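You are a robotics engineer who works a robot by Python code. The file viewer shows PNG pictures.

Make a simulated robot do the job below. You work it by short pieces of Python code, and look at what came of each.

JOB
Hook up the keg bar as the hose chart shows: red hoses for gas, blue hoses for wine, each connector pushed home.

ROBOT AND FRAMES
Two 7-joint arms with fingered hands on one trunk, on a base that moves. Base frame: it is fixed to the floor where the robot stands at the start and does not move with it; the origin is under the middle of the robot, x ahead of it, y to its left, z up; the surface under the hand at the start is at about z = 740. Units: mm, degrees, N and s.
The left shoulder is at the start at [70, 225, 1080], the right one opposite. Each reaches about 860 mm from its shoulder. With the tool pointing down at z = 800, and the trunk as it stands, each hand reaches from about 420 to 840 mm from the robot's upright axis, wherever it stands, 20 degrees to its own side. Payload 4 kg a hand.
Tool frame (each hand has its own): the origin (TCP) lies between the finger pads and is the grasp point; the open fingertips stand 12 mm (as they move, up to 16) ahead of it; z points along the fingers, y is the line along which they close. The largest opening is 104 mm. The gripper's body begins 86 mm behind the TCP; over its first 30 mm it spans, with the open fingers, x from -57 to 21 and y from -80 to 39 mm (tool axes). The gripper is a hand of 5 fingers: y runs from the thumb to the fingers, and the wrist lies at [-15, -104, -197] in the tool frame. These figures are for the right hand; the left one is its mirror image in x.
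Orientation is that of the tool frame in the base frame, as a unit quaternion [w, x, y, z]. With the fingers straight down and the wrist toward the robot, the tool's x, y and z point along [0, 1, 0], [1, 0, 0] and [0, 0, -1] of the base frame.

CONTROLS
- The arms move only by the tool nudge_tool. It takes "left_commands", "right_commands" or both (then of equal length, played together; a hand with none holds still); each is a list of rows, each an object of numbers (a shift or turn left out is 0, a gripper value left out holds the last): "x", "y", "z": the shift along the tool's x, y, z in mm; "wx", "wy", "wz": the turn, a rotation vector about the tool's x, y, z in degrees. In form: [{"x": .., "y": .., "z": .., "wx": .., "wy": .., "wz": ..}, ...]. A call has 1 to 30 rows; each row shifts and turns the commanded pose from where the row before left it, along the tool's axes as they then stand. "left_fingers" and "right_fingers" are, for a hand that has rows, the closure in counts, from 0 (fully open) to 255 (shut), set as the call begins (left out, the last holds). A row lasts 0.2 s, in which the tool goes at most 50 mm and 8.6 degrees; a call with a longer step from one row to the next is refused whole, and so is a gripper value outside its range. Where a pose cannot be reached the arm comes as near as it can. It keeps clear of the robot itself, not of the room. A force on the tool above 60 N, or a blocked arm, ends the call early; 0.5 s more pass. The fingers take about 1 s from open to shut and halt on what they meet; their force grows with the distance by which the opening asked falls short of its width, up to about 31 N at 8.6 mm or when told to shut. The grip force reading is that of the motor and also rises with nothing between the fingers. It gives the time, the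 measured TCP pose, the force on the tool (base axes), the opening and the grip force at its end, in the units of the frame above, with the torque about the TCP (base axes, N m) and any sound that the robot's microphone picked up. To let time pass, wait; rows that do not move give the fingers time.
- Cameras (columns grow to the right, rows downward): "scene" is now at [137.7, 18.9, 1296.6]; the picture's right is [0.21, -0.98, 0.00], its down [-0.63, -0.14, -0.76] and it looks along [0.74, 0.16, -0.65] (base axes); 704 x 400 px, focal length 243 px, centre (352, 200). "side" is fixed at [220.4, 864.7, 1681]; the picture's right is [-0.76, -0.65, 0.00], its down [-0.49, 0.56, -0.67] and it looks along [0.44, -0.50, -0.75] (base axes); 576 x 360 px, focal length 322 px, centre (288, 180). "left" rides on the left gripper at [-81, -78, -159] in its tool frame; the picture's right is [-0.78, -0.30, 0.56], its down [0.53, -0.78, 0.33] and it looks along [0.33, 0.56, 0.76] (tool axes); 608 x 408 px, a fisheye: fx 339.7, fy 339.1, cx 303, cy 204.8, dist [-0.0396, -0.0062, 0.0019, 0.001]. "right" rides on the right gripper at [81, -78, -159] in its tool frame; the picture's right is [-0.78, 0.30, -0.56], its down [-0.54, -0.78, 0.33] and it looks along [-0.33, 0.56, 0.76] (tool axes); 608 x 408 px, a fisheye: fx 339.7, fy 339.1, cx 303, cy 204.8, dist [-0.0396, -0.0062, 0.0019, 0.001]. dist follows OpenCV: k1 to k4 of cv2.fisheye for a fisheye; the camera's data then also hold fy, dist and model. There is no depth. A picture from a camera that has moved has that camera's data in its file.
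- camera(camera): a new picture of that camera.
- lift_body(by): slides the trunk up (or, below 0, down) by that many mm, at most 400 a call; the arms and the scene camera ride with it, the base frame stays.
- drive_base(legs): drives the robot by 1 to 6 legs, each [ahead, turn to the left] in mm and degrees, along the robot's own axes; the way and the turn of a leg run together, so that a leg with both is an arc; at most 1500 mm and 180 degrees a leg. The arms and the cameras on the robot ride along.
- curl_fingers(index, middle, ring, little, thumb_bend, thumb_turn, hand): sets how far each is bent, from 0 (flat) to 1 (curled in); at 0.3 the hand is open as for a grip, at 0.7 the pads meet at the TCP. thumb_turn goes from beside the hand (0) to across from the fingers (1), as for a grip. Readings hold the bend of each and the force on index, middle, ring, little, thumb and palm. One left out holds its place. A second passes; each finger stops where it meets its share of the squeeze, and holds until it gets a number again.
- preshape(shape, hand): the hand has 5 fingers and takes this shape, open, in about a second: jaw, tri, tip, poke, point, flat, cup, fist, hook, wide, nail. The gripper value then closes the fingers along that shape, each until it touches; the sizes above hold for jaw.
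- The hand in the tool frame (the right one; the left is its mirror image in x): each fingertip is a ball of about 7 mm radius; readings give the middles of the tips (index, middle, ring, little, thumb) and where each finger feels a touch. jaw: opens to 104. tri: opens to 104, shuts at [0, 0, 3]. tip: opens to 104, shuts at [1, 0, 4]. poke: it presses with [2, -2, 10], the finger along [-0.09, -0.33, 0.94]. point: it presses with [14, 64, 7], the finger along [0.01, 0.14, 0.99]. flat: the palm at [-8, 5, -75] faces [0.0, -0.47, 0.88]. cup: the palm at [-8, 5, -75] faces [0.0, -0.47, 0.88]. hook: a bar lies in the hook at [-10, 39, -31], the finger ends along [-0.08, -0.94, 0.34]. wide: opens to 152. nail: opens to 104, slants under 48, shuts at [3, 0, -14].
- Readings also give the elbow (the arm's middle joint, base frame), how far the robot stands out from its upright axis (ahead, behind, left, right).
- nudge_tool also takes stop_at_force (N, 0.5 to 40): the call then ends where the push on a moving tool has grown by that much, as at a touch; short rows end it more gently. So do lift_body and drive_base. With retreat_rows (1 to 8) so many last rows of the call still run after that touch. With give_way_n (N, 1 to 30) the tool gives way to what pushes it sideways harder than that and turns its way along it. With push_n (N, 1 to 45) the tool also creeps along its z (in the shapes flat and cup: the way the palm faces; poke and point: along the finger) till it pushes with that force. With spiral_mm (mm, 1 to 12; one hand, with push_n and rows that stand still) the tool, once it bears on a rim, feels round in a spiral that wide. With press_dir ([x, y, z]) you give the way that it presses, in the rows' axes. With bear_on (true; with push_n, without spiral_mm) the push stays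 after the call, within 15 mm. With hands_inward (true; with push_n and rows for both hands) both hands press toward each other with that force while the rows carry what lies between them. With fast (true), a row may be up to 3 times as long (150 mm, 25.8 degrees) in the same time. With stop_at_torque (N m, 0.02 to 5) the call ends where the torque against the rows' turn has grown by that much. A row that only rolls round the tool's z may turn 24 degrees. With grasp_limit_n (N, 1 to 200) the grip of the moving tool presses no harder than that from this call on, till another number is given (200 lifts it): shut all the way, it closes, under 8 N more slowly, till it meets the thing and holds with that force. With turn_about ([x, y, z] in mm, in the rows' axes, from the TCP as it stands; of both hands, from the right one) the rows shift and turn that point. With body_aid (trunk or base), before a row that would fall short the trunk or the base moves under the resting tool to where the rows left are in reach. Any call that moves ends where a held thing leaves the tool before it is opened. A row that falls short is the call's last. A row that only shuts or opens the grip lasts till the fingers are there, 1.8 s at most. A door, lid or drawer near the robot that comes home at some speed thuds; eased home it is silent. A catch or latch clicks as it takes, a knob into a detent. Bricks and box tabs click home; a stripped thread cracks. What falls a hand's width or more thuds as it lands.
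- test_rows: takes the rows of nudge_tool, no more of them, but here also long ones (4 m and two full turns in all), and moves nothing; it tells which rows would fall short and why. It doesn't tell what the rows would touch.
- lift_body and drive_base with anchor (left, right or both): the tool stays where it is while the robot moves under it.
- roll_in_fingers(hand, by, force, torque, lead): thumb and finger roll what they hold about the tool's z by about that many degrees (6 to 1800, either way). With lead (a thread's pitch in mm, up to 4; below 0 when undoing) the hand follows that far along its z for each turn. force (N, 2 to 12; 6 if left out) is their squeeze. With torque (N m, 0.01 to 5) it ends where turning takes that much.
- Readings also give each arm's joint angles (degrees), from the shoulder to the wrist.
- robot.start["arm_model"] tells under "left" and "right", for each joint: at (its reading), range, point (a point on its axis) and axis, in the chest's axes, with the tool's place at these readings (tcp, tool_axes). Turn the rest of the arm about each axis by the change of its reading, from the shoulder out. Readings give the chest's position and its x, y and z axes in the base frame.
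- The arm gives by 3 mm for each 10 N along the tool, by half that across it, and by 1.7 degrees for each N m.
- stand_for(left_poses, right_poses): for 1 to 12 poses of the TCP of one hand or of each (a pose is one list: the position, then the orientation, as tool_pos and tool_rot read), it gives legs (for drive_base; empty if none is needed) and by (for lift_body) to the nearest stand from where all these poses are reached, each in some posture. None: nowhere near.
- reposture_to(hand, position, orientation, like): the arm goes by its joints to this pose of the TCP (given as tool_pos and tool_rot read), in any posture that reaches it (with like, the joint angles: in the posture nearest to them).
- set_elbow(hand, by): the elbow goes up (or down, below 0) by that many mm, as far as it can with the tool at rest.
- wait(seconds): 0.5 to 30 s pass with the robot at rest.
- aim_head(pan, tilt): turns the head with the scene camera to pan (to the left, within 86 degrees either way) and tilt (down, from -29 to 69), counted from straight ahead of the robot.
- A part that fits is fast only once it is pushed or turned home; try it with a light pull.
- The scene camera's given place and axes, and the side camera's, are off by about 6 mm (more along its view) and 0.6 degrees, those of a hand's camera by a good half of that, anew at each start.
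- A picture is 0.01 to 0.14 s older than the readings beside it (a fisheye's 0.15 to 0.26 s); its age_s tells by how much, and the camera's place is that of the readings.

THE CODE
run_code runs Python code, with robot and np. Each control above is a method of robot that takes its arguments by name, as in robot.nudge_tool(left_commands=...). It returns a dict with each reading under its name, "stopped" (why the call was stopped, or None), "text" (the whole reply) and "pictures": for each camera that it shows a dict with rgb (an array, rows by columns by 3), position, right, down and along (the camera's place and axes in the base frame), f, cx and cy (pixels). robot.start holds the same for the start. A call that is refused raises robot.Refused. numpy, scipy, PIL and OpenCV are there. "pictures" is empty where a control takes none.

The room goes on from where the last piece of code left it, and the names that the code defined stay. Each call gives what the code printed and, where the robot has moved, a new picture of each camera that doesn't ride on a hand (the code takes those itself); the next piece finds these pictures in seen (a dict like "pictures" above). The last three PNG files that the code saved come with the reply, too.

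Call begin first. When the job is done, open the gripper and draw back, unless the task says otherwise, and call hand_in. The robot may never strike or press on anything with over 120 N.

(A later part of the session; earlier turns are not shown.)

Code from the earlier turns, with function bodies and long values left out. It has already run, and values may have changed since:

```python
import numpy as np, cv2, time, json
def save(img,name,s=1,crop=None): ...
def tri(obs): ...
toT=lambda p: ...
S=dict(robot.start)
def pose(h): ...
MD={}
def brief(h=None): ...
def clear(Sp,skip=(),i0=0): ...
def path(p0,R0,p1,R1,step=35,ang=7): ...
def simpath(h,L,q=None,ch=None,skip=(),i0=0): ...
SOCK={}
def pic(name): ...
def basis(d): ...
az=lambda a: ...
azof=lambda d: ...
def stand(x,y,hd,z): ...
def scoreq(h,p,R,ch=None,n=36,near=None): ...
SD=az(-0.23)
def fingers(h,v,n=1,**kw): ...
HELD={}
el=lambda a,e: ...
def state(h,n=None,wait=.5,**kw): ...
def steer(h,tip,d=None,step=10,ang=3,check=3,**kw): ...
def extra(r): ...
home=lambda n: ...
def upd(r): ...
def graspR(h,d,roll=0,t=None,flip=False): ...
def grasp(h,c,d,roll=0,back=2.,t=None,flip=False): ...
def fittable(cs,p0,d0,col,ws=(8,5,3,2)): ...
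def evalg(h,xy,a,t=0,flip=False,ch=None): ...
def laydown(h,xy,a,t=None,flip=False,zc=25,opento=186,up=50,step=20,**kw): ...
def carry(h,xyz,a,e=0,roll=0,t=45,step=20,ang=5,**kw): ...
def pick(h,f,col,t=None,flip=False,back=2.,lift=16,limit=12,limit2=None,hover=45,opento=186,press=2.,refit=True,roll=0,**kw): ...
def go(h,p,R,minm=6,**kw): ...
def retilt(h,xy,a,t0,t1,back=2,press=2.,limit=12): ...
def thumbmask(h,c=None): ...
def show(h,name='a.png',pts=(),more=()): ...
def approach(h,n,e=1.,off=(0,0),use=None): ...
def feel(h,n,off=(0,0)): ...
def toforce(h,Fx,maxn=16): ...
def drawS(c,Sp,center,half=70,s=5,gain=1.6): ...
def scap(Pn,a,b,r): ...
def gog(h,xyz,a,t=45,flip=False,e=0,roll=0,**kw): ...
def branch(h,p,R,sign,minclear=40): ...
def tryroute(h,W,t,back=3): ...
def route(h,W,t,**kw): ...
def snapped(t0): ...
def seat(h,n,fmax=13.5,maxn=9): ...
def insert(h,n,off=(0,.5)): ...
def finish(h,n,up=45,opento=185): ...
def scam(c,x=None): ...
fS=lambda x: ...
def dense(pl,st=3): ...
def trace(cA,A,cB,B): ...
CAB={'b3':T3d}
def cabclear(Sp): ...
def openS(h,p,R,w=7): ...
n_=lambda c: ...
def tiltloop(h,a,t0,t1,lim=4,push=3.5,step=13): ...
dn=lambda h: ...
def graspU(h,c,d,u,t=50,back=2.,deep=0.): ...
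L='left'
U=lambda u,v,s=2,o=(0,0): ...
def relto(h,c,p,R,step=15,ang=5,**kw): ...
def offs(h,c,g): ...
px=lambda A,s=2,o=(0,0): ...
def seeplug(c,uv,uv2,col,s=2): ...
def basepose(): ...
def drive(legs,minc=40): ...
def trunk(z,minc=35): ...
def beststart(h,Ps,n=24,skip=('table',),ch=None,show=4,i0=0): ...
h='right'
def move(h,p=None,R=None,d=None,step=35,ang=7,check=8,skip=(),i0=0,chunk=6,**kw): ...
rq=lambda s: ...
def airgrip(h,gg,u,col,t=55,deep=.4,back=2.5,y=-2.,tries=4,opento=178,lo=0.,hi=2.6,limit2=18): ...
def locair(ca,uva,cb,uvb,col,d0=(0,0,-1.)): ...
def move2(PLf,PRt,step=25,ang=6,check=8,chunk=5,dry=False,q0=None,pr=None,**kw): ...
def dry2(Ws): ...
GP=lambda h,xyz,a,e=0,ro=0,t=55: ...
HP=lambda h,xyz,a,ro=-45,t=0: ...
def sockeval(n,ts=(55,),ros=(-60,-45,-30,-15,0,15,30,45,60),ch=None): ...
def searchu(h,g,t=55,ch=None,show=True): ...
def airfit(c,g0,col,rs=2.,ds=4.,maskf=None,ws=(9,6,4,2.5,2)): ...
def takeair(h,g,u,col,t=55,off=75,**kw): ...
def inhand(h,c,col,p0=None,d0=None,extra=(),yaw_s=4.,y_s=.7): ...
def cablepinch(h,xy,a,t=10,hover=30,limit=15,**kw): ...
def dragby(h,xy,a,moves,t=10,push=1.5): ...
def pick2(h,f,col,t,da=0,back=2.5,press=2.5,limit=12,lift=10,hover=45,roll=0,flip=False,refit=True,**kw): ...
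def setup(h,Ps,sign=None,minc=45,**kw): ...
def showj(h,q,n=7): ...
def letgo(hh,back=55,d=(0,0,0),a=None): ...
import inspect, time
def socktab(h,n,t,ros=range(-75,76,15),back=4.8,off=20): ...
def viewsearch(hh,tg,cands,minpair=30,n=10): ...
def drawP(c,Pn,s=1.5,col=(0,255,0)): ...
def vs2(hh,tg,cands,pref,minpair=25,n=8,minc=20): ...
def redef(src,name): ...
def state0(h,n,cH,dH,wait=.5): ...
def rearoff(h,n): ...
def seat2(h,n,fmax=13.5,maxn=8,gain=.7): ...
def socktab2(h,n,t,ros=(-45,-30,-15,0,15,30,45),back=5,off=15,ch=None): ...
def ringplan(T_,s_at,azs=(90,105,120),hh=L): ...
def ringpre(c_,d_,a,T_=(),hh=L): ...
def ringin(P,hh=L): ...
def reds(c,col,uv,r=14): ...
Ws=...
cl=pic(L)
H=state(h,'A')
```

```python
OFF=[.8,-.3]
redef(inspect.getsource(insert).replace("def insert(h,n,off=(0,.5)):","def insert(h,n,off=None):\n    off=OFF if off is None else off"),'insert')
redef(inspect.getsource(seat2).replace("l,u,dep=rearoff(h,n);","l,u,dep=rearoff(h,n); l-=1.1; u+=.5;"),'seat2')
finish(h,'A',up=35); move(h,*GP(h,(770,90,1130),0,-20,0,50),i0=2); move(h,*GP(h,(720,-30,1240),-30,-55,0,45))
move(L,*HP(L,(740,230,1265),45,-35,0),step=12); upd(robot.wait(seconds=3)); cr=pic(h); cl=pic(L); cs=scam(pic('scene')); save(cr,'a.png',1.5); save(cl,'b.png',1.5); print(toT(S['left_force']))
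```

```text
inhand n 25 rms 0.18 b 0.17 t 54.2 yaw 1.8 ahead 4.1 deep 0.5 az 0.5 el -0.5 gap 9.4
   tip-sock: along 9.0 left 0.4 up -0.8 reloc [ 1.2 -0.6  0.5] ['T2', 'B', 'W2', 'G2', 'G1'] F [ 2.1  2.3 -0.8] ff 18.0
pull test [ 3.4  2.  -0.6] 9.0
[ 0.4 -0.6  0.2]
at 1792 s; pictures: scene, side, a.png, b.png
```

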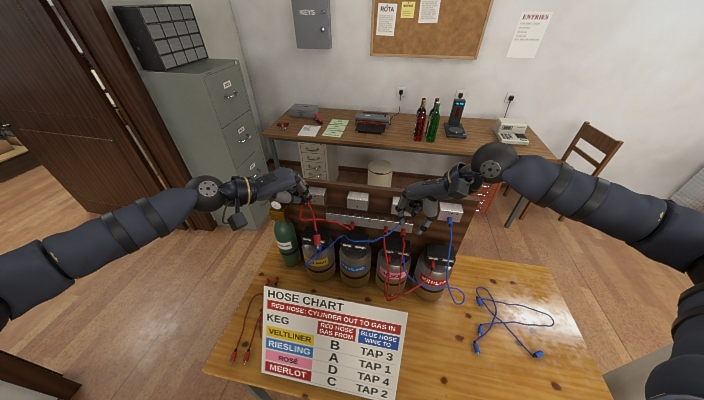

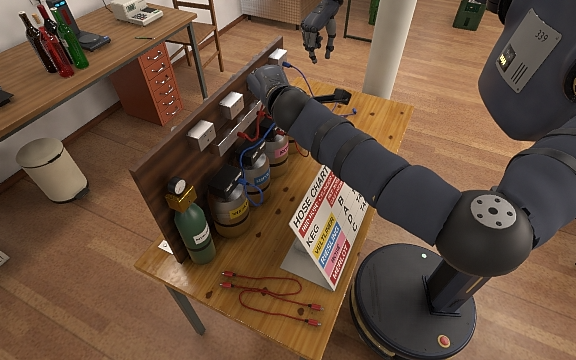

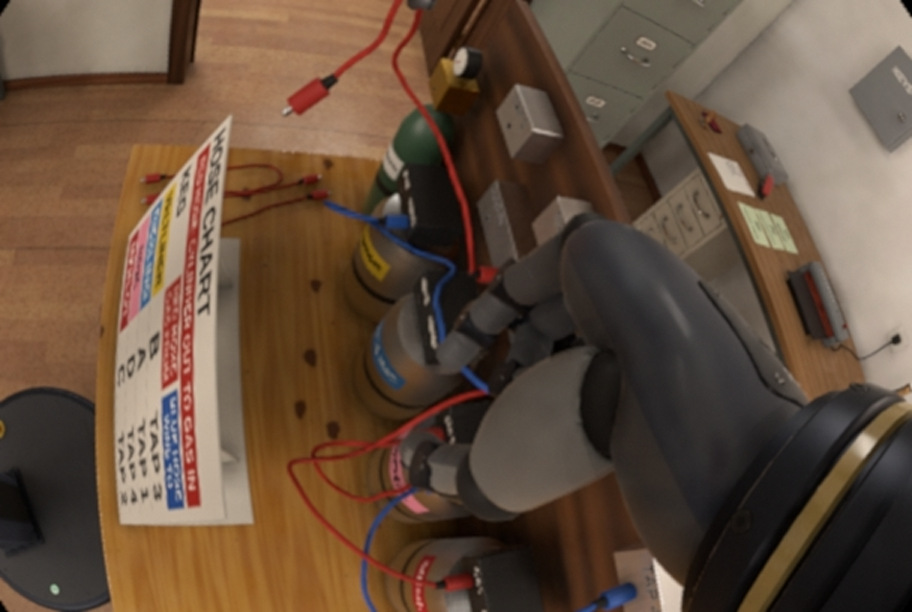

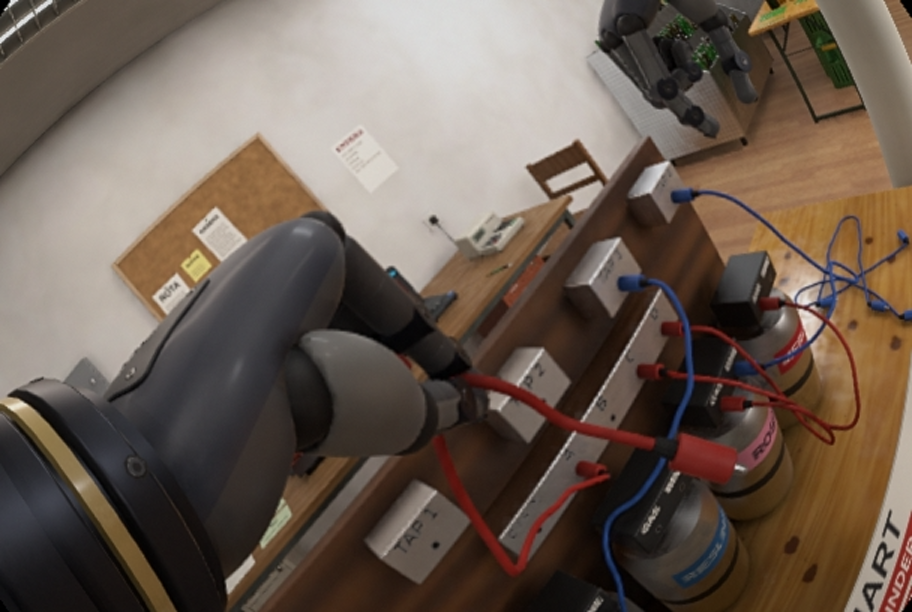

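```python
def loc2(ca,ra,fa,cb,rb,fb,col,s=1.5,sb=None,ob=(0,0)):
    sb=sb or s; pa,_=tri([(ca,*U(*ra,s)),(cb,*U(*rb,sb,ob))]); pb,_=tri([(ca,*U(*fa,s)),(cb,*U(*fb,sb,ob))]); d0=(pb-pa)/np.linalg.norm(pb-pa)
    g=airfit(ca,((pa+pb)/2,d0),col,rs=3,ds=20); print('tri',(pa+pb)/2,d0.round(2),'fit',g[0],'az %.0f el %.0f'%(azof(g[1]),np.degrees(np.arcsin(g[1][2]))),round(g[2],2),len(g[3])); return g
g=loc2(cr,(324,86),(293,106),cl,(680,452),(730,466),'r'); o=searchu(h,g,t=40)
```

```text
tri [ 682.6  195.9 1186.6] [-0.7 -0.2 -0.7] fit [ 683.8  196.6 1187.5] az -162 el -45 0.23 45
38 u az -50 el -21 pair,clear,score,cab (58, 107, 42, 117, [60, 24, -61, 62, 116, -73, 37])
38 u az -62 el -11 pair,clear,score,cab (59, 139, 45, 133, [61, 30, -64, 77, 104, -65, 59])
38 u az -72 el -0 pair,clear,score,cab (57, 148, 45, 146, [65, 33, -68, 87, 89, -64, 83])
38 u az -83 el 11 pair,clear,score,cab (47, 158, 45, 160, [86, 33, -95, 93, 90, -55, 107])
34 u az -94 el 21 pair,clear,score,cab (30, 166, 45, 174, [90, 29, -98, 96, 81, -66, 127])
26 u az -37 el -30 pair,clear,score,cab (55, 64, 28, 95, [61, 14, -57, 41, 123, -87, 17])
at 1792 s; pictures: none, as the robot has not moved
```

```python
pL0,RL0=pose(L); Q=HP(L,(735,215,1275),48,-35,22); s=simpath(L,path(*pose(L),*Q)); print(s)
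move(L,*Q,step=10,ang=3); upd(robot.wait(seconds=3)); cr=pic(h); cl=pic(L); save(cr,'a.png',1.5); save(cl,'b.png',1.5)
```

```text
{'ok': True, 'clear': (191.7, 'taps', 0), 'self': 158, 'pair': 174, 'margin': 1, 'q': array([ 122.3,   19.7, -146. ,  108.3,  144.4,   34.5,  -39. ])}
at 1797 s; pictures: scene, side, a.png, b.png
```

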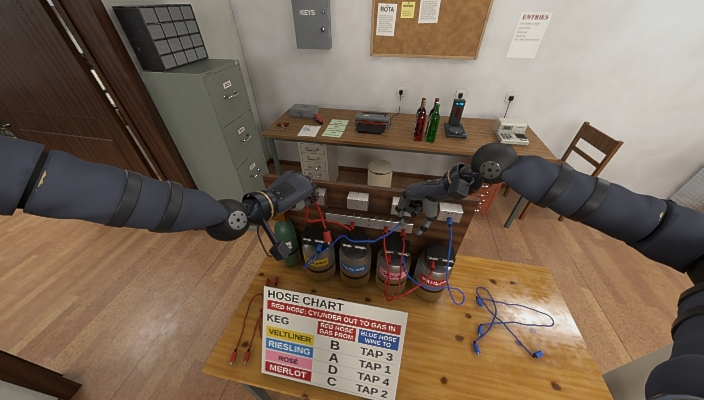

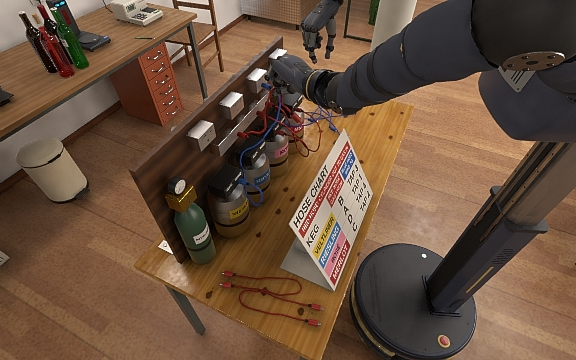

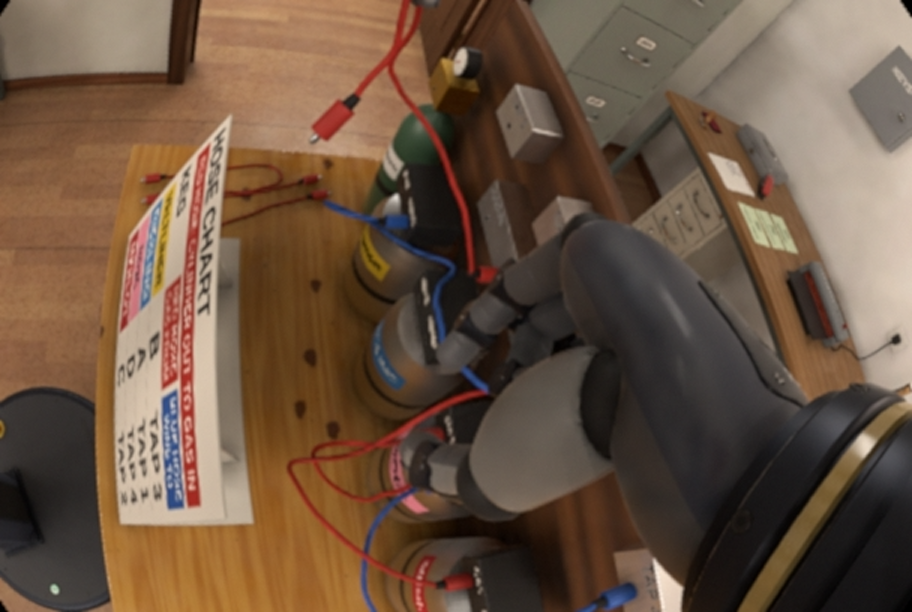

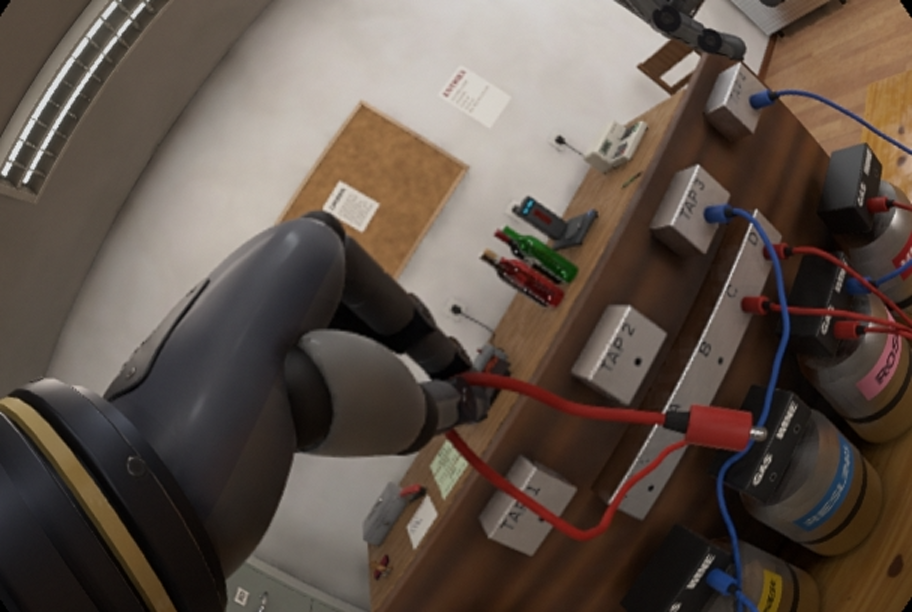

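```python
g=loc2(cr,(345,107),(321,132),cl,(690,424),(747,432),'r'); o=searchu(h,g,t=40); brief(L)
```

```text
tri [ 700.4  174.1 1186.7] [-0.5 -0.3 -0.8] fit [ 700.6  174.6 1187.2] az -147 el -49 0.19 47
39 u az -57 el -0 pair,clear,score,cab (52, 130, 45, 126, [78, 33, -87, 76, 113, -61, 55])
39 u az -68 el 10 pair,clear,score,cab (40, 139, 45, 133, [83, 35, -91, 87, 97, -58, 80])
37 u az -46 el -10 pair,clear,score,cab (58, 112, 39, 118, [74, 27, -82, 61, 125, -70, 32])
29 u az -80 el 19 pair,clear,score,cab (25, 145, 45, 146, [88, 33, -95, 94, 84, -63, 104])
27 u az -34 el -19 pair,clear,score,cab (63, 81, 28, 114, [72, 17, -77, 39, 131, -87, 13])
12 u az -94 el 28 pair,clear,score,cab (11, 152, 42, 160, [92, 28, -98, 96, 75, -73, 123])
left p [ 735.4  213.  1276.5] F [ 0.2 -0.7  0. ] gap 0.1 ff [0.0, 0.1, 0.1, 0.0, 0.1, 0.1] q [121, 21, -144, 109, 146, 34, -43] el [ 374.  440. 1579.]
at 1797 s; pictures: none, as the robot has not moved
```

```python
ok=takeair(h,g,el(-57,0),'r',t=40,deep=1.0); print(ok); brief()
```

```text
near [ 702.5  175.4 1186.4] [-0.5 -0.3 -0.8] 0.27 61
tri [ 704.9  173.3 1190.2] [0.2, 0.2] shift [ 2.4 -2.2  3.8]
   0.3 64 {'t': 39.9, 'yaw': 0.2, 'ahead': -0.6, 'deep': 1.6, 'y': -4.2}
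   0.4 64 {'t': 39.9, 'yaw': -0.2, 'ahead': 1.5, 'deep': 1.6, 'y': -3.5}
   0.42 64 {'t': 40.0, 'yaw': 0.3, 'ahead': 3.0, 'deep': 0.5, 'y': -1.2}
relocate: too few 0
inhand n 31 rms 0.24 b 0.22 t 40.9 yaw 0.5 ahead 3.6 deep 0.2 az -151.0 el -51.8 gap 12.2
right t 1811.5 gap 12.2 [10.4, 0.1, 0.0, 0.0, 10.6, 0.1] tips [[1.8, 11.1, 4.7], [-7.6, -3.0, -58.2], [0.8, -14.3, 3.3]] touch [[2.1, 7.0, 4.2], None, None, None, [1.3, -8.1, 2.8]]
True
left p [ 736.1  213.3 1275.9] F [-0.4 -0.1  0. ] gap 0.1 ff [0.1, 0.0, 0.0, 0.1, 0.1, 0.0] q [121, 21, -144, 108, 146, 34, -43] el [ 375.  438. 1583.]
right p [ 708.2  174.8 1192.8] F [-1.4 -0.1  0.3] gap 10.5 ff [15.4, 0.0, 0.0, 0.1, 15.4, 0.0] q [72, 34, -76, 78, 105, -63, 56] el [ 632. -238. 1349.]
at 1812 s; pictures: scene, side, a.png
```

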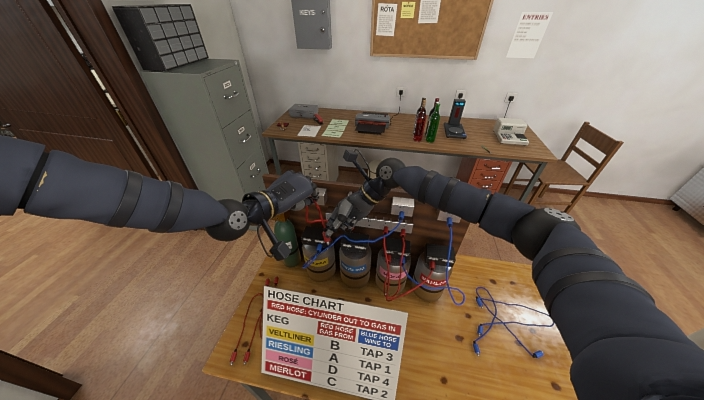

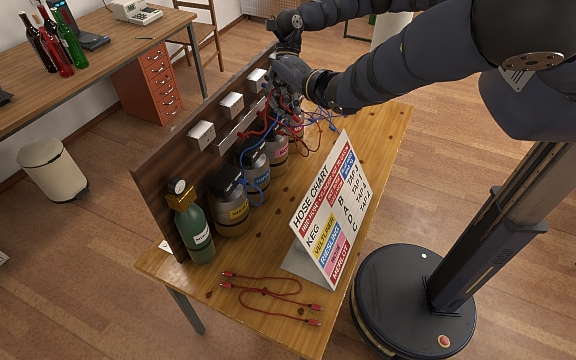

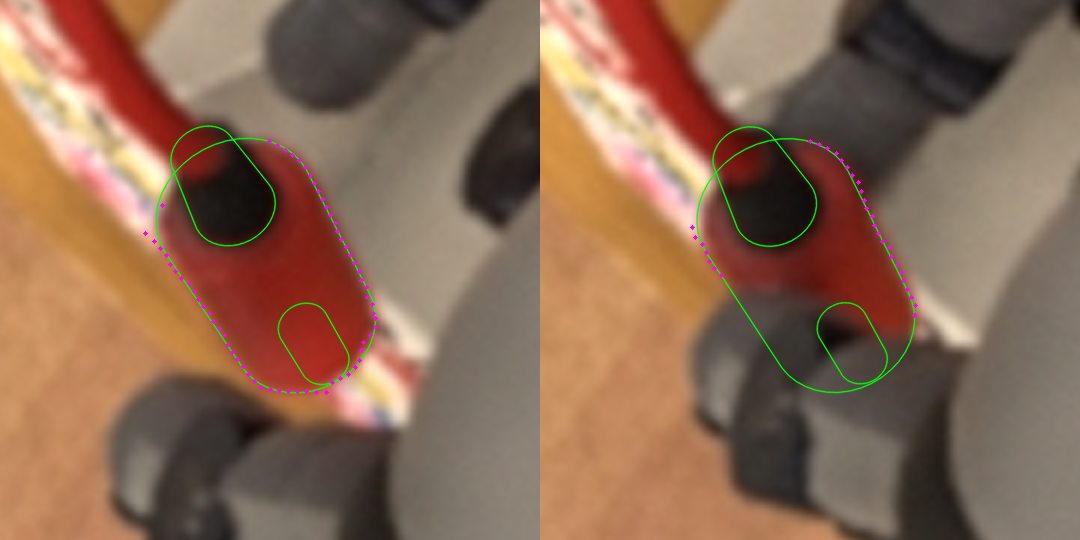

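```python
def unring(d=(0,35,0),back=45):
    fingers(L,110,4); p_,R_=pose(L)
    r=move(L,p_+[0,0,-12]-R_[:,1]*6,step=20,stop_at_force=3,check=None); r=move(L,pose(L)[0]-R_[:,2]*back+d,step=20,stop_at_force=3,check=None); print('unring',r['stopped'],toT(S['left_force']))
unring(); H=state(h,wait=0); save(H['cam'],'b.png',1.5); save(pic(L),'c.png',1.5)
W_=[((720,150,1120),-20,-55,-10),((770,152,1040),0,-20,10),((797,154,985),0,-3,18)]
print(tryroute(h,W_+[((833,154,961),0,1,18)],41,back=4))
```

```text
unring None [ 0.4 -0.5 -0.4]
relocate: too few 0
inhand n 29 rms 0.22 b 0.21 t 42.0 yaw 0.5 ahead 4.2 deep 0.1 az -152.9 el -51.8 gap 9.9
((720, 150, 1120), -20, -55, -10) True (115.9, 'taps', 7) self 192 pair 80 mg 49 [ 68.  41. -84.  95.  76. -39.  16.]
((770, 152, 1040), 0, -20, 10) True (92.9, 'plugs', 7) self 180 pair 121 mg 51 [ 72.  28. -96.  82.  63. -42. -16.]
((797, 154, 985), 0, -3, 18) True (55.3, 'heads', 2) self 160 pair 123 mg 44 [  66.   21. -101.   75.   34.  -43.   -4.]
((833, 154, 961), 0, 1, 18) True (19.9, 'heads', 10) self 150 pair 147 mg 40 [  64.   17. -102.   64.   30.  -36.   -5.]
True
at 1818 s; pictures: scene, side, b.png, c.png
```

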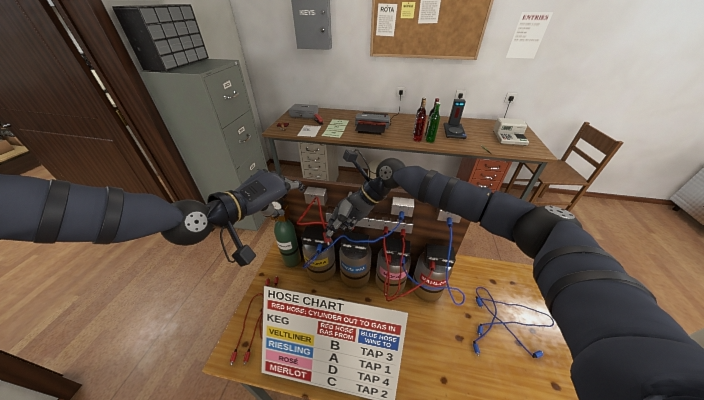

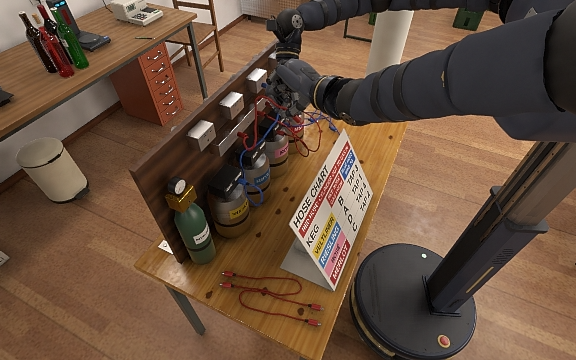

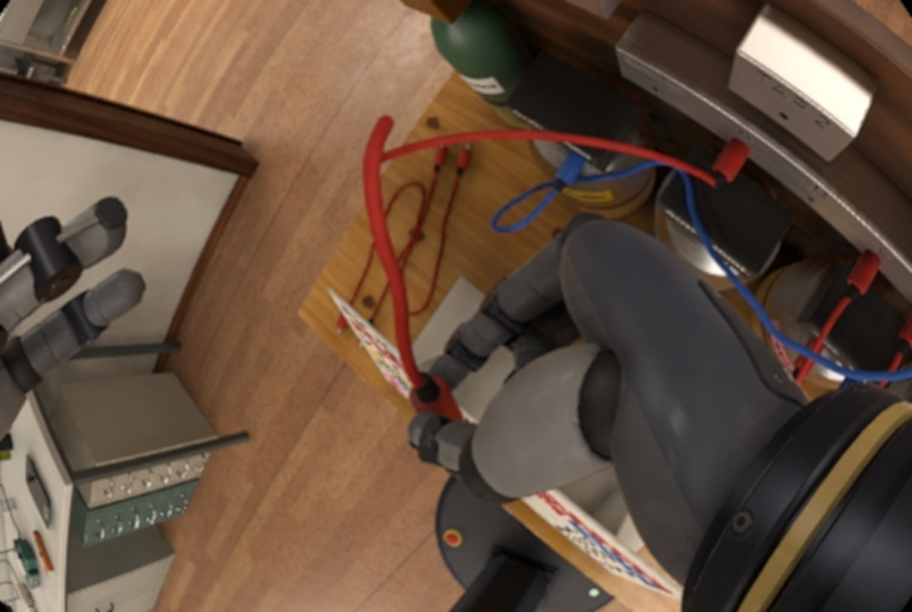

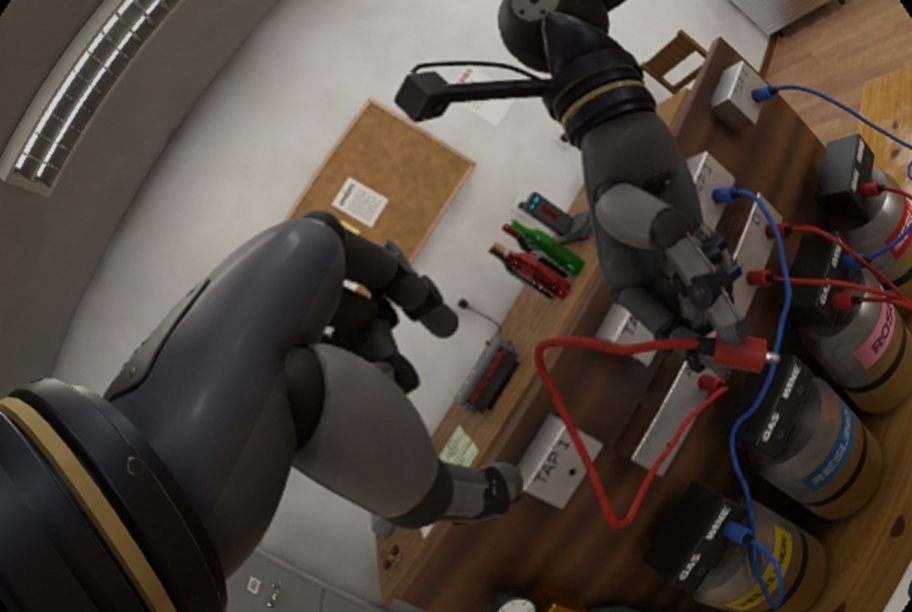

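```python
route(h,W_,41,step=25,ang=7); H=state(h,'G2'); show(h,pts=[SOCK['G2']]); save(H['cam'],'b.png',1.5); save(pic(L),'c.png',1.5)
```

```text
at [ 719.  149. 1123.] gap 10.5 ff 16.9 q [68, 41, -83, 94, 76, -39, 15] (196.9, 'plugs', 20)
at [ 768.  152. 1044.] gap 12.3 ff 7.1 q [72, 28, -96, 81, 64, -42, -18] (170.4, 'plugs', 20)
at [793. 156. 986.] gap 10.6 ff 11.3 q [66, 21, -100, 74, 35, -44, -6] (146.4, 'chart', 20)
inhand n 4 rms 0.09 b -0.23 t 41.2 yaw 3.1 ahead 12.6 deep -1.7 az 2.7 el -4.5 gap 8.6
   tip-sock: along -17.3 left -2.1 up 21.5 reloc [ 0.3 -0.5  1.4] ['W2', 'OUT'] F [ 0.1 -0.4 -0.4] ff 0.1
at 1826 s; pictures: scene, side, a.png, b.png, c.png
```

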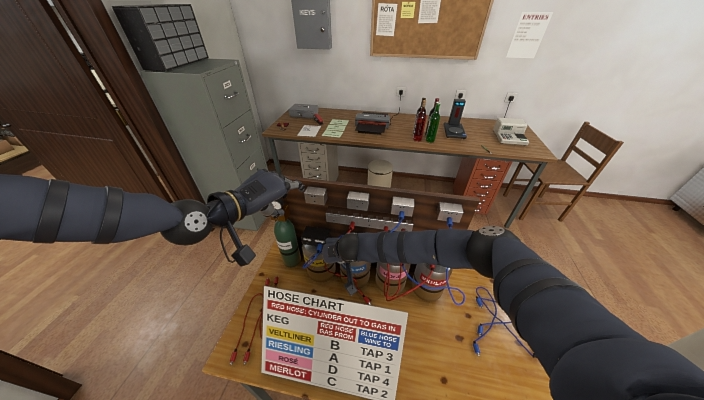

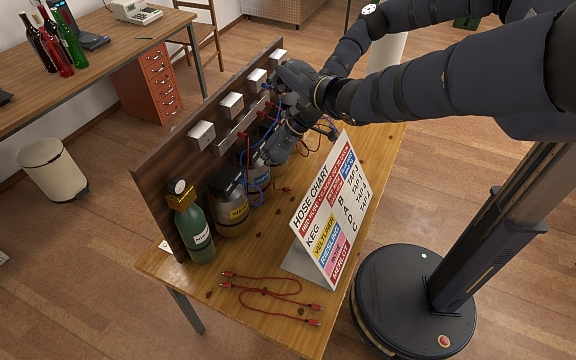

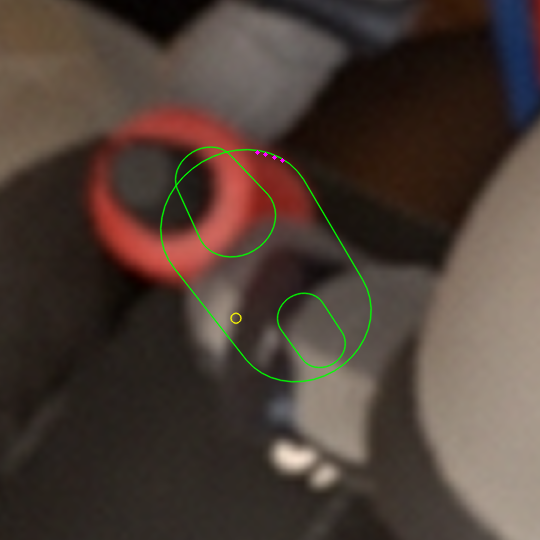

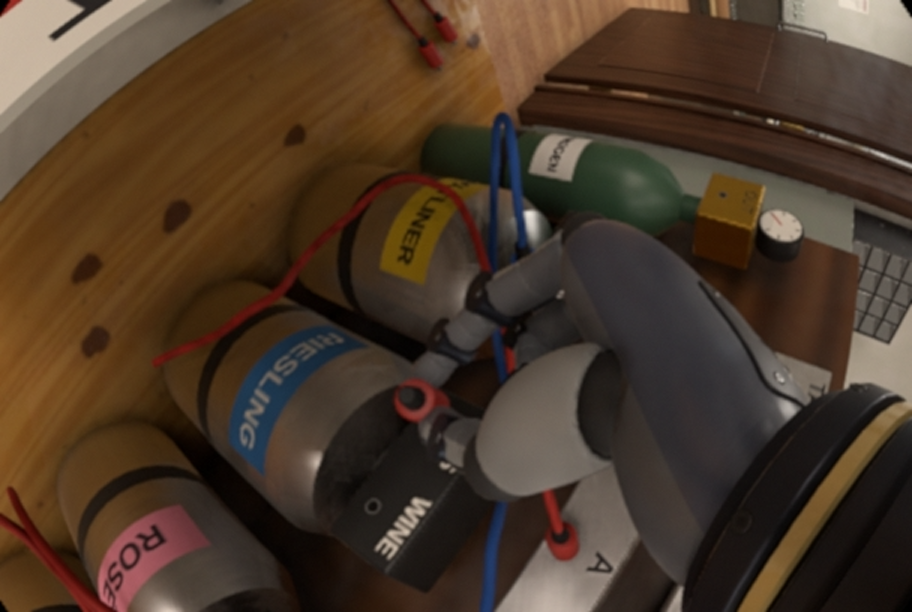

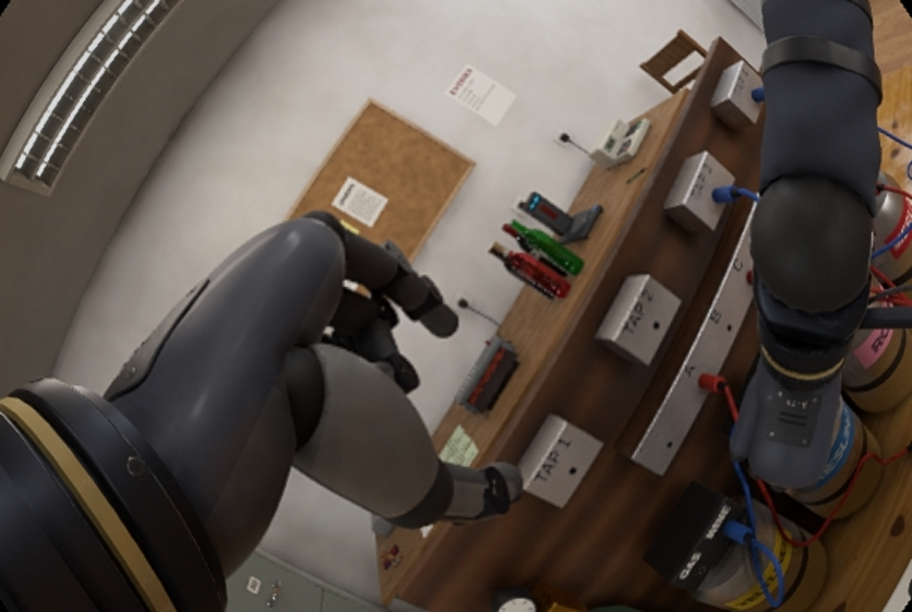

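```python
HELD.pop(h,None); fingers(h,186,1); move(h,*GP(h,(770,120,1060),0,-30,0,41),i0=2); move(h,*GP(h,(760,20,1130),-10,-50,0,45)); upd(robot.wait(seconds=3)); cr=pic(h); cs=scam(pic('scene')); cl=pic(L); sd_=pic('side'); save(cr,'a.png',2); save(sd_,'b.png',6,crop=(200,90,360,240)); save(cs,'c.png',5,crop=(280,190,440,320))
```

```text
at 1833 s; pictures: scene, side, a.png, b.png, c.png
```

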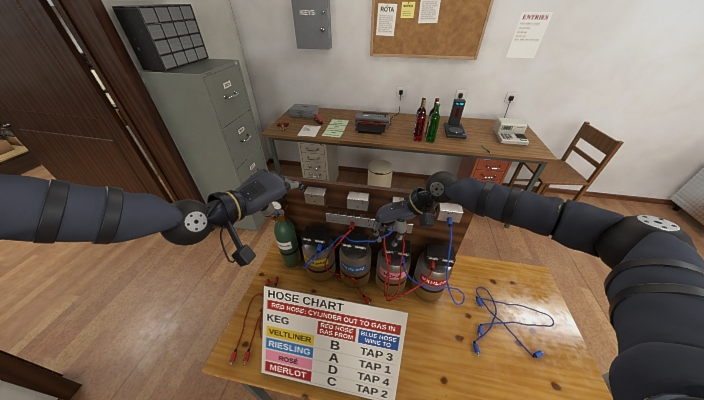

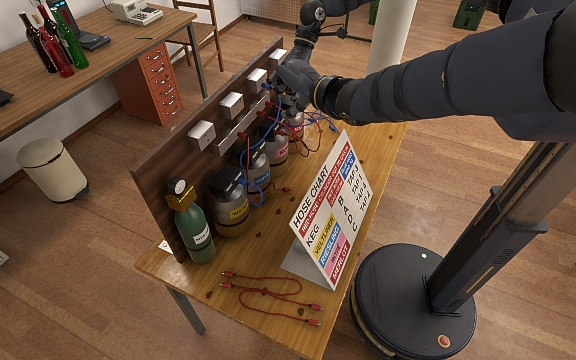

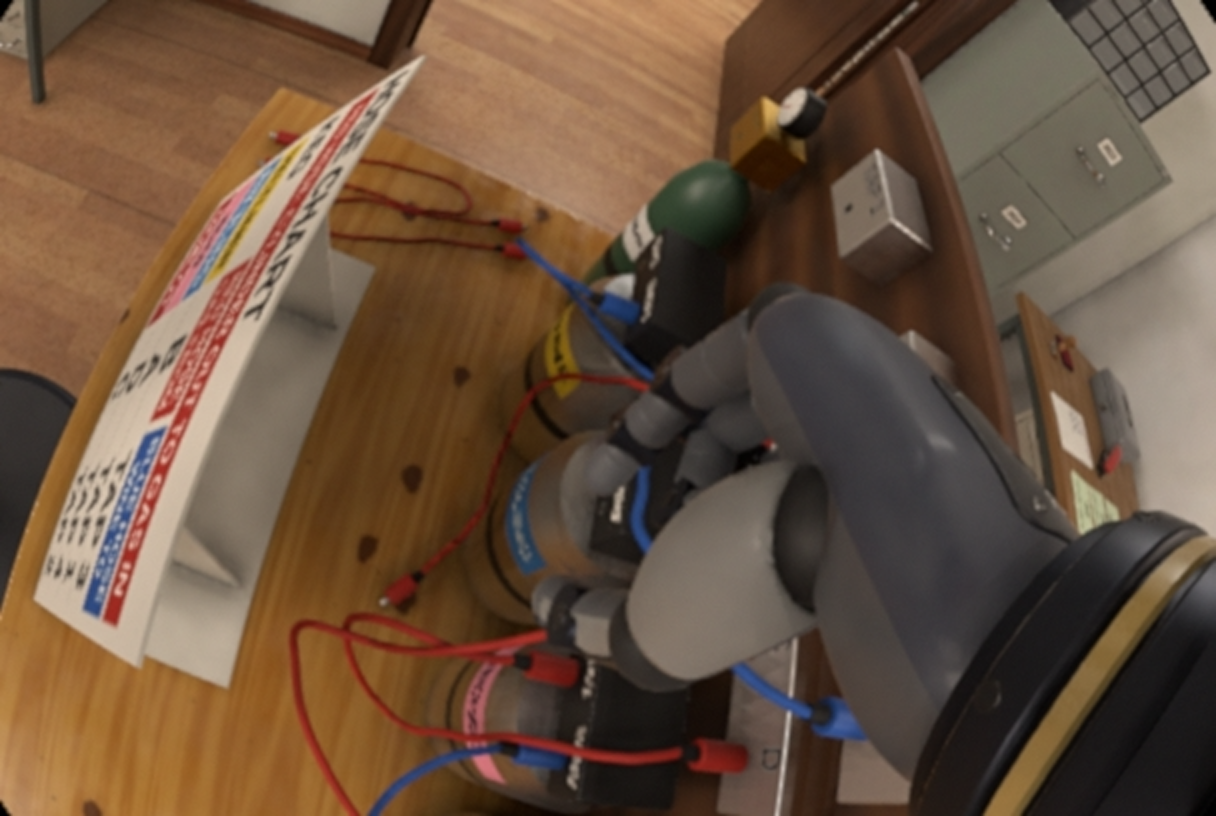

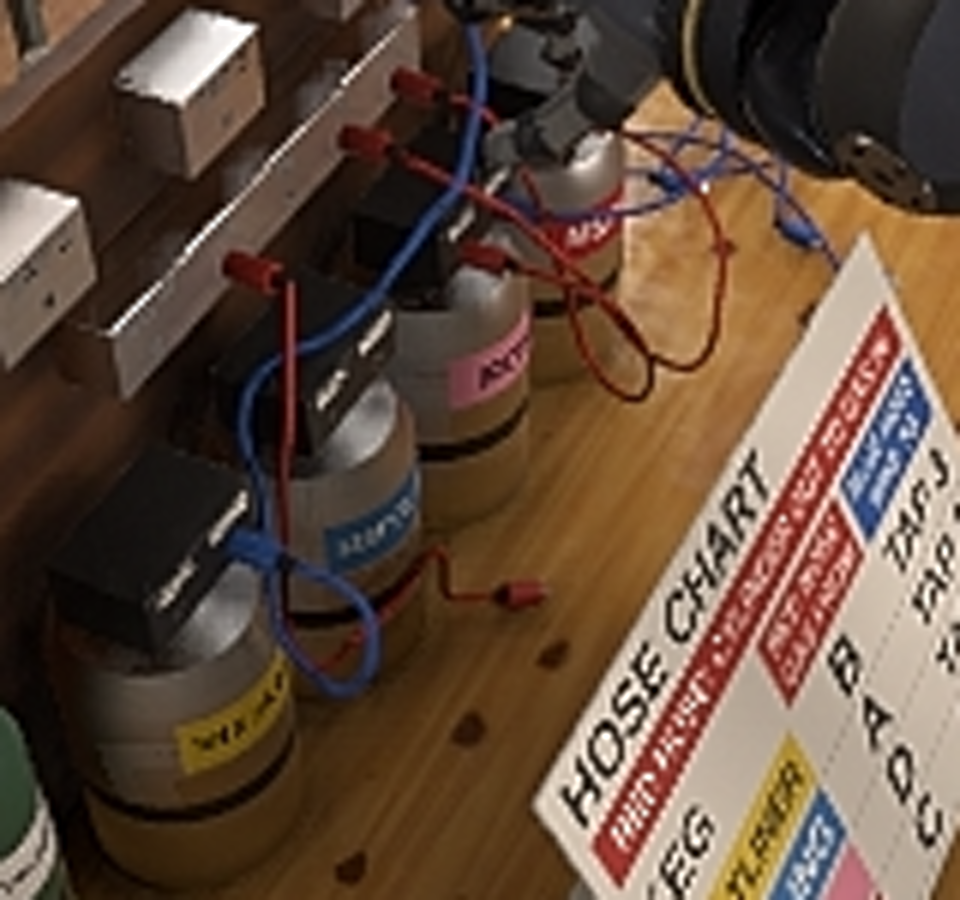

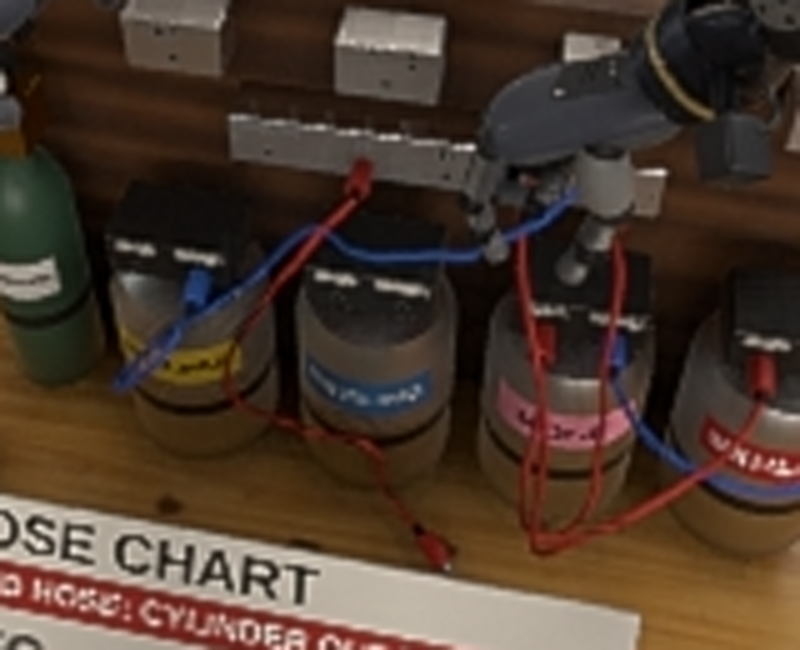

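```python
cR_=[U(u,v,2) for u,v in [(645,385),(600,380),(560,377),(535,388),(515,420),(497,465),(487,500),(470,535),(440,558),(420,574)]]
cS_=[U(u,v,5,(280,190)) for u,v in [(355,197),(320,237),(285,275),(250,315),(233,355),(232,397),(260,413),(300,428),(340,437),(370,445),(380,475),(400,505),(420,530)]]
cD_=[U(u,v,6,(200,90)) for u,v in [(288,280),(290,350),(288,450),(284,550),(287,640),(305,670),(330,662),(370,625),(410,580),(438,548),(443,575),(448,597),(500,596)]]
T1_=trace(cr,cR_,cs,cS_); print(T1_[::2].round().astype(int).tolist()); T2_=trace(cs,cS_,sd_,cD_); print(T2_[::2].round().astype(int).tolist())
f=seeplug(cr,(400,590),(420,574),'r')
```

```text
[[849, 185, 985], [850, 199, 961], [850, 212, 935], [848, 225, 911], [841, 230, 896], [833, 234, 883], [826, 233, 872], [821, 233, 853], [820, 226, 843], [816, 211, 842], [815, 199, 838], [812, 184, 838], [812, 172, 835], [809, 157, 838], [810, 145, 835], [808, 130, 838], [807, 121, 830], [812, 117, 802], [809, 110, 785], [802, 102, 778], [795, 92, 770], [788, 81, 764]]
[[879, 146, 1032], [871, 164, 1005], [863, 183, 977], [856, 203, 949], [849, 223, 916], [845, 238, 870], [812, 230, 867], [772, 192, 911], [785, 169, 880], [800, 144, 849], [812, 120, 816], [805, 105, 780], [794, 83, 761]]
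[778.2  66.8 747.9] -126.5 0.36 27
at 1833 s; pictures: none, as the robot has not moved
```

```python
CAB['r2']=np.vstack([T2_[:8],T1_[6:-8]]); a_=azof(f[1]); out=[]
for hh in('left','right'):
  for rev in(0,180):
    for da in(-20,-10,0,10,20):
      for t in(3,15,30,45,55):
        P=grasp(hh,f[0],az(a_+rev+da),t=t,back=0); A=openS(hh,*P,w=6); c1=clear(A,('table',)); cc=cabclear(A); k=min(cc,key=lambda k:cc[k][0])
        if c1[0]>3: out.append((min(c1[0],cc[k][0]+12),hh,rev,da,t,c1,k,cc[k],P))
out.sort(key=lambda o:-o[0])
for o in out[:14]:
    sc_=[round(scoreq(o[1],*o[-1],ch=stand(172,0,hd,z),n=18)[0]) for hd,z in[(21,1300),(0,1300),(-20,1300),(40,1300)]]
    print(o[:-1],sc_)
```

```text
(22.4, 'right', 0, -10, 3, (22.4, 'kegs', 3), 'r2', (35, 12)) [-12, -99, -99, 3]
(19.4, 'right', 0, 0, 3, (19.4, 'chart', 17), 'r2', (42, 14)) [-12, -99, -99, -2]
(19.1, 'left', 180, -20, 15, (19.1, 'chart', 17), 'r2', (32, 8)) [-99, -15, -10, -99]
(15.9, 'right', 0, -10, 15, (15.9, 'kegs', 4), 'r2', (9, 18)) [-99, -99, -99, 9]
(12.0, 'right', 0, 0, 15, (12.0, 'kegs', 4), 'r2', (21, 14)) [-99, -99, -99, 4]
(11.7, 'right', 0, 10, 3, (11.7, 'chart', 17), 'r2', (37, 4)) [-15, -99, -99, -6]
(10.3, 'left', 180, -10, 15, (10.3, 'chart', 17), 'r2', (29, 8)) [-99, -21, -14, -99]
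(9.4, 'right', 0, 10, 15, (9.4, 'kegs', 4), 'r2', (24, 4)) [-16, -99, -99, 1]
(8.2, 'right', 0, 20, 15, (8.2, 'kegs', 4), 'r2', (19, 4)) [-15, -99, -99, -3]
(6.6, 'right', 0, 20, 3, (6.6, 'chart', 17), 'r2', (32, 4)) [-14, -99, -99, -9]
(6.5, 'left', 180, 20, 55, (6.5, 'chart', 17), 'r3', (9, 15)) [-99, -99, -22, -99]
(6, 'right', 180, -20, 55, (26.8, 'foot', 18), 'r3', (-6, 15)) [35, -99, -99, 37]
(5.0, 'left', 180, -20, 3, (5.0, 'kegs', 8), 'r2', (13, 13)) [-99, -10, 1, -99]
(5.0, 'right', 0, -20, 3, (5.0, 'kegs', 18), 'r2', (28, 12)) [-13, -99, -99, 6]
at 1833 s; pictures: none, as the robot has not moved
```

```python
for k in robot.start:
    if 'stand' in k or 'out' in k or 'extent' in k: print(k,S.get(k))
res=[]
for o in [o for o in out if o[0]>=9][:8]:
    best=[]
    for x in(172,260):
      for y in(-150,0,150,300):
        for hd in(-40,-20,0,20,40):
          for z in(1300,1380):
            ch=stand(x,y,hd,z); sh=ch[0]+ch[1]@MD[o[1]]['pt'][1]; w=o[-1][0]+o[-1][1]@np.array([15 if o[1]=='left' else -15,-104.4,-197.2])
            if np.linalg.norm(sh-w)>760: continue
            s_,q=scoreq(o[1],*o[-1],ch=ch,n=10); best.append((round(s_),x,y,hd,z))
    best.sort(reverse=True); print(o[:5],best[:4],[b for b in best if b[1]==172 and b[2]==0][:1])
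```

```text
stands out [626.0, 270.0, 474.0, 546.0]
(22.4, 'right', 0, -10, 3) [(12, 260, 0, 40, 1300), (11, 260, 150, 40, 1300), (9, 260, 300, 40, 1380), (7, 260, 150, 40, 1380)] [(3, 172, 0, 40, 1300)]
(19.4, 'right', 0, 0, 3) [(6, 260, 0, 40, 1300), (5, 260, 150, 40, 1300), (3, 260, 300, 40, 1380), (2, 260, 150, 40, 1380)] [(-3, 172, 0, 40, 1300)]
(19.1, 'left', 180, -20, 15) [(6, 260, 150, -40, 1300), (5, 260, 300, -40, 1300), (3, 260, 0, -40, 1380), (2, 260, 150, -40, 1380)] [(-6, 172, 0, -40, 1380)]
(15.9, 'right', 0, -10, 15) [(27, 260, 150, 40, 1300), (25, 260, 0, 40, 1300), (21, 260, 150, 40, 1380), (16, 260, 300, 40, 1380)] [(10, 172, 0, 40, 1300)]
(12.0, 'right', 0, 0, 15) [(18, 260, 150, 40, 1300), (18, 260, 0, 40, 1300), (14, 260, 300, 40, 1380), (14, 260, 150, 40, 1380)] [(6, 172, 0, 40, 1300)]
(11.7, 'right', 0, 10, 3) [(2, 260, 0, 40, 1300), (1, 260, 150, 40, 1300), (-2, 260, 300, 40, 1380), (-2, 260, 0, 40, 1380)] [(-7, 172, 0, 40, 1300)]
(10.3, 'left', 180, -10, 15) [(1, 260, 150, -40, 1300), (-1, 260, 300, -40, 1300), (-1, 260, 0, -40, 1380), (-3, 260, 150, -40, 1380)] [(-10, 172, 0, -40, 1380)]
(9.4, 'right', 0, 10, 15) [(11, 260, 150, 40, 1300), (11, 260, 0, 40, 1300), (8, 260, 300, 40, 1380), (7, 260, 150, 40, 1380)] [(2, 172, 0, 40, 1300)]
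at 1833 s; pictures: none, as the robot has not moved
```

```python
PLn=np.array([(879,146,1032),(871,164,1005),(858,184,980),(852,200,957),(850,212,935),(848,225,911),(841,230,896),(833,234,883),(826,233,868),(821,232,853),(820,226,843),(816,211,842),(815,199,838),(812,184,838),(809,157,838),(808,130,836),(808,120,826),(811,117,802),(809,110,785),(802,102,778),(795,92,770),(788,81,762)],float)
sL=np.r_[0,np.cumsum(np.linalg.norm(np.diff(PLn,axis=0),axis=1))]; ptL=lambda x:np.array([np.interp(x,sL,PLn[:,k]) for k in range(3)]); print(sL.round())
r2s=CAB.pop('r2'); out=[]
for s_ in range(15,int(sL[-1]),12):
    c_=ptL(s_); d_=ptL(s_+10)-ptL(s_-10); d_/=np.linalg.norm(d_); _,a1,b1=basis(d_)
    for hh in('left','right'):
      for sg in(1,-1):
        for k in range(0,360,20):
          u_=a1*np.cos(np.radians(k))+b1*np.sin(np.radians(k))
          for t in(-40,-20,0,20,40):
            R=graspU(hh,c_,d_*sg,u_,t=t)[1]; P=(c_+R[:,2]*11,R); A=openS(hh,*P,w=4); c1=clear(A)
            if c1[0]>2: cc=cabclear(A); kk=min(cc,key=lambda k:cc[k][0]); out.append((min(c1[0],cc[kk][0]+12),s_,hh,sg,k,t,c1,kk,cc[kk],R[:,2].round(1),R[:,1].round(1),P))
out.sort(key=lambda o:-o[0]); print(len(out)); res=[]
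for o in out[:150]:
    sc_=[round(scoreq(o[2],*o[-1],ch=stand(172,0,hd,z),n=10)[0]) for hd,z in[(21,1350),(0,1350),(-20,1350)]]
    if max(sc_)>8: res.append(o); print(o[:-1],sc_)
    if len(res)>20: break
```

```text
[  0.  33.  68.  97. 122. 149. 166. 182. 199. 215. 226. 242. 255. 270. 297. 324. 338. 363. 381. 394. 408. 424.]
98
(16.6, 243, 'left', 1, 320, 0, (16.6, 'kegs', 10), 'b1', (14, 18), array([ 0.8,  0. , -0.6]), array([-0.6,  0.3, -0.7])) [-99, 22, 28]
(13.7, 243, 'left', 1, 320, -20, (13.7, 'kegs', 1), 'b1', (50, 18), array([ 0.8,  0.3, -0.5]), array([-0.6,  0.3, -0.7])) [-99, 13, 21]
(13.5, 243, 'left', 1, 320, 20, (13.5, 'plugs', 15), 'b1', (4, 15), array([ 0.7, -0.3, -0.7]), array([-0.6,  0.3, -0.7])) [-99, 30, 35]
(13.2, 243, 'right', -1, 320, 20, (13.2, 'kegs', 11), 'r3', (45, 18), array([ 0.8,  0.3, -0.5]), array([-0.6,  0.3, -0.7])) [18, -99, -99]
(10.3, 231, 'left', 1, 320, 20, (10.3, 'plugs', 15), 'b1', (0, 15), array([ 0.7, -0.3, -0.7]), array([-0.6,  0.4, -0.7])) [-99, 31, 35]
(9.2, 255, 'left', 1, 320, 0, (9.2, 'kegs', 1), 'b1', (9, 18), array([ 0.8, -0. , -0.6]), array([-0.6,  0.2, -0.8])) [-99, 22, 28]
(8.6, 231, 'left', 1, 320, 0, (8.6, 'kegs', 1), 'b1', (19, 18), array([ 0.8,  0. , -0.6]), array([-0.6,  0.4, -0.7])) [-99, 18, 24]
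(7.9, 243, 'left', 1, 320, -40, (7.9, 'kegs', 11), 'r4', (9, 17), array([ 0.7,  0.6, -0.3]), array([-0.6,  0.3, -0.7])) [-99, -99, 14]
(7.1, 255, 'left', 1, 320, -20, (7.1, 'kegs', 10), 'b1', (49, 17), array([ 0.8,  0.3, -0.5]), array([-0.6,  0.2, -0.8])) [-99, 15, 23]
(7.1, 255, 'right', -1, 320, 20, (7.1, 'kegs', 10), 'r3', (38, 18), array([ 0.8,  0.3, -0.5]), array([-0.6,  0.2, -0.8])) [19, -99, -99]
(6.1, 255, 'left', 1, 320, 20, (6.1, 'kegs', 1), 'b1', (2, 19), array([ 0.7, -0.3, -0.6]), array([-0.6,  0.2, -0.8])) [-99, 28, 33]
(5.2, 231, 'left', 1, 300, 0, (5.2, 'heads', 16), 'b1', (-4, 17), array([ 0.5,  0.1, -0.8]), array([-0.8,  0.4, -0.5])) [-99, -99, 34]
(4.6, 231, 'left', 1, 320, -20, (4.6, 'kegs', 1), 'b1', (48, 18), array([ 0.8,  0.3, -0.5]), array([-0.6,  0.4, -0.7])) [-99, 5, 13]
(4.6, 231, 'right', -1, 320, 20, (4.6, 'kegs', 1), 'b1', (43, 8), array([ 0.8,  0.3, -0.5]), array([-0.6,  0.4, -0.7])) [12, -99, -99]
(4, 219, 'left', 1, 300, 40, (4.2, 'heads', 16), 'b1', (-8, 17), array([ 0.4,  0.1, -0.9]), array([-0.7,  0.7, -0.3])) [-99, -99, 32]
(3.6, 243, 'right', -1, 320, 40, (3.6, 'kegs', 11), 'r4', (35, 17), array([ 0.7,  0.6, -0.3]), array([-0.6,  0.3, -0.7])) [15, -99, -99]
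(3.1, 255, 'left', 1, 320, -40, (3.1, 'kegs', 11), 'r4', (3, 17), array([ 0.7,  0.6, -0.4]), array([-0.6,  0.2, -0.8])) [-99, -99, 17]
(3.0, 267, 'left', 1, 320, -20, (3.0, 'kegs', 10), 'b1', (37, 18), array([ 0.8,  0.2, -0.6]), array([-0.6,  0.1, -0.8])) [-99, 21, 28]
(3.0, 267, 'right', -1, 320, 20, (3.0, 'kegs', 10), 'r3', (46, 18), array([ 0.8,  0.2, -0.6]), array([-0.6,  0.1, -0.8])) [23, -99, -99]
(2.7, 15, 'left', 1, 200, 20, (2.7, 'heads', 10), 'b1', (-1, 11), array([ 0.8,  0.3, -0.5]), array([0. , 0.8, 0.6])) [-99, 12, 5]
(2.7, 15, 'right', -1, 200, -20, (2.7, 'heads', 10), 'b1', (-5, 15), array([ 0.8,  0.3, -0.5]), array([0. , 0.8, 0.6])) [36, 21, -99]
at 1833 s; pictures: none, as the robot has not moved
```

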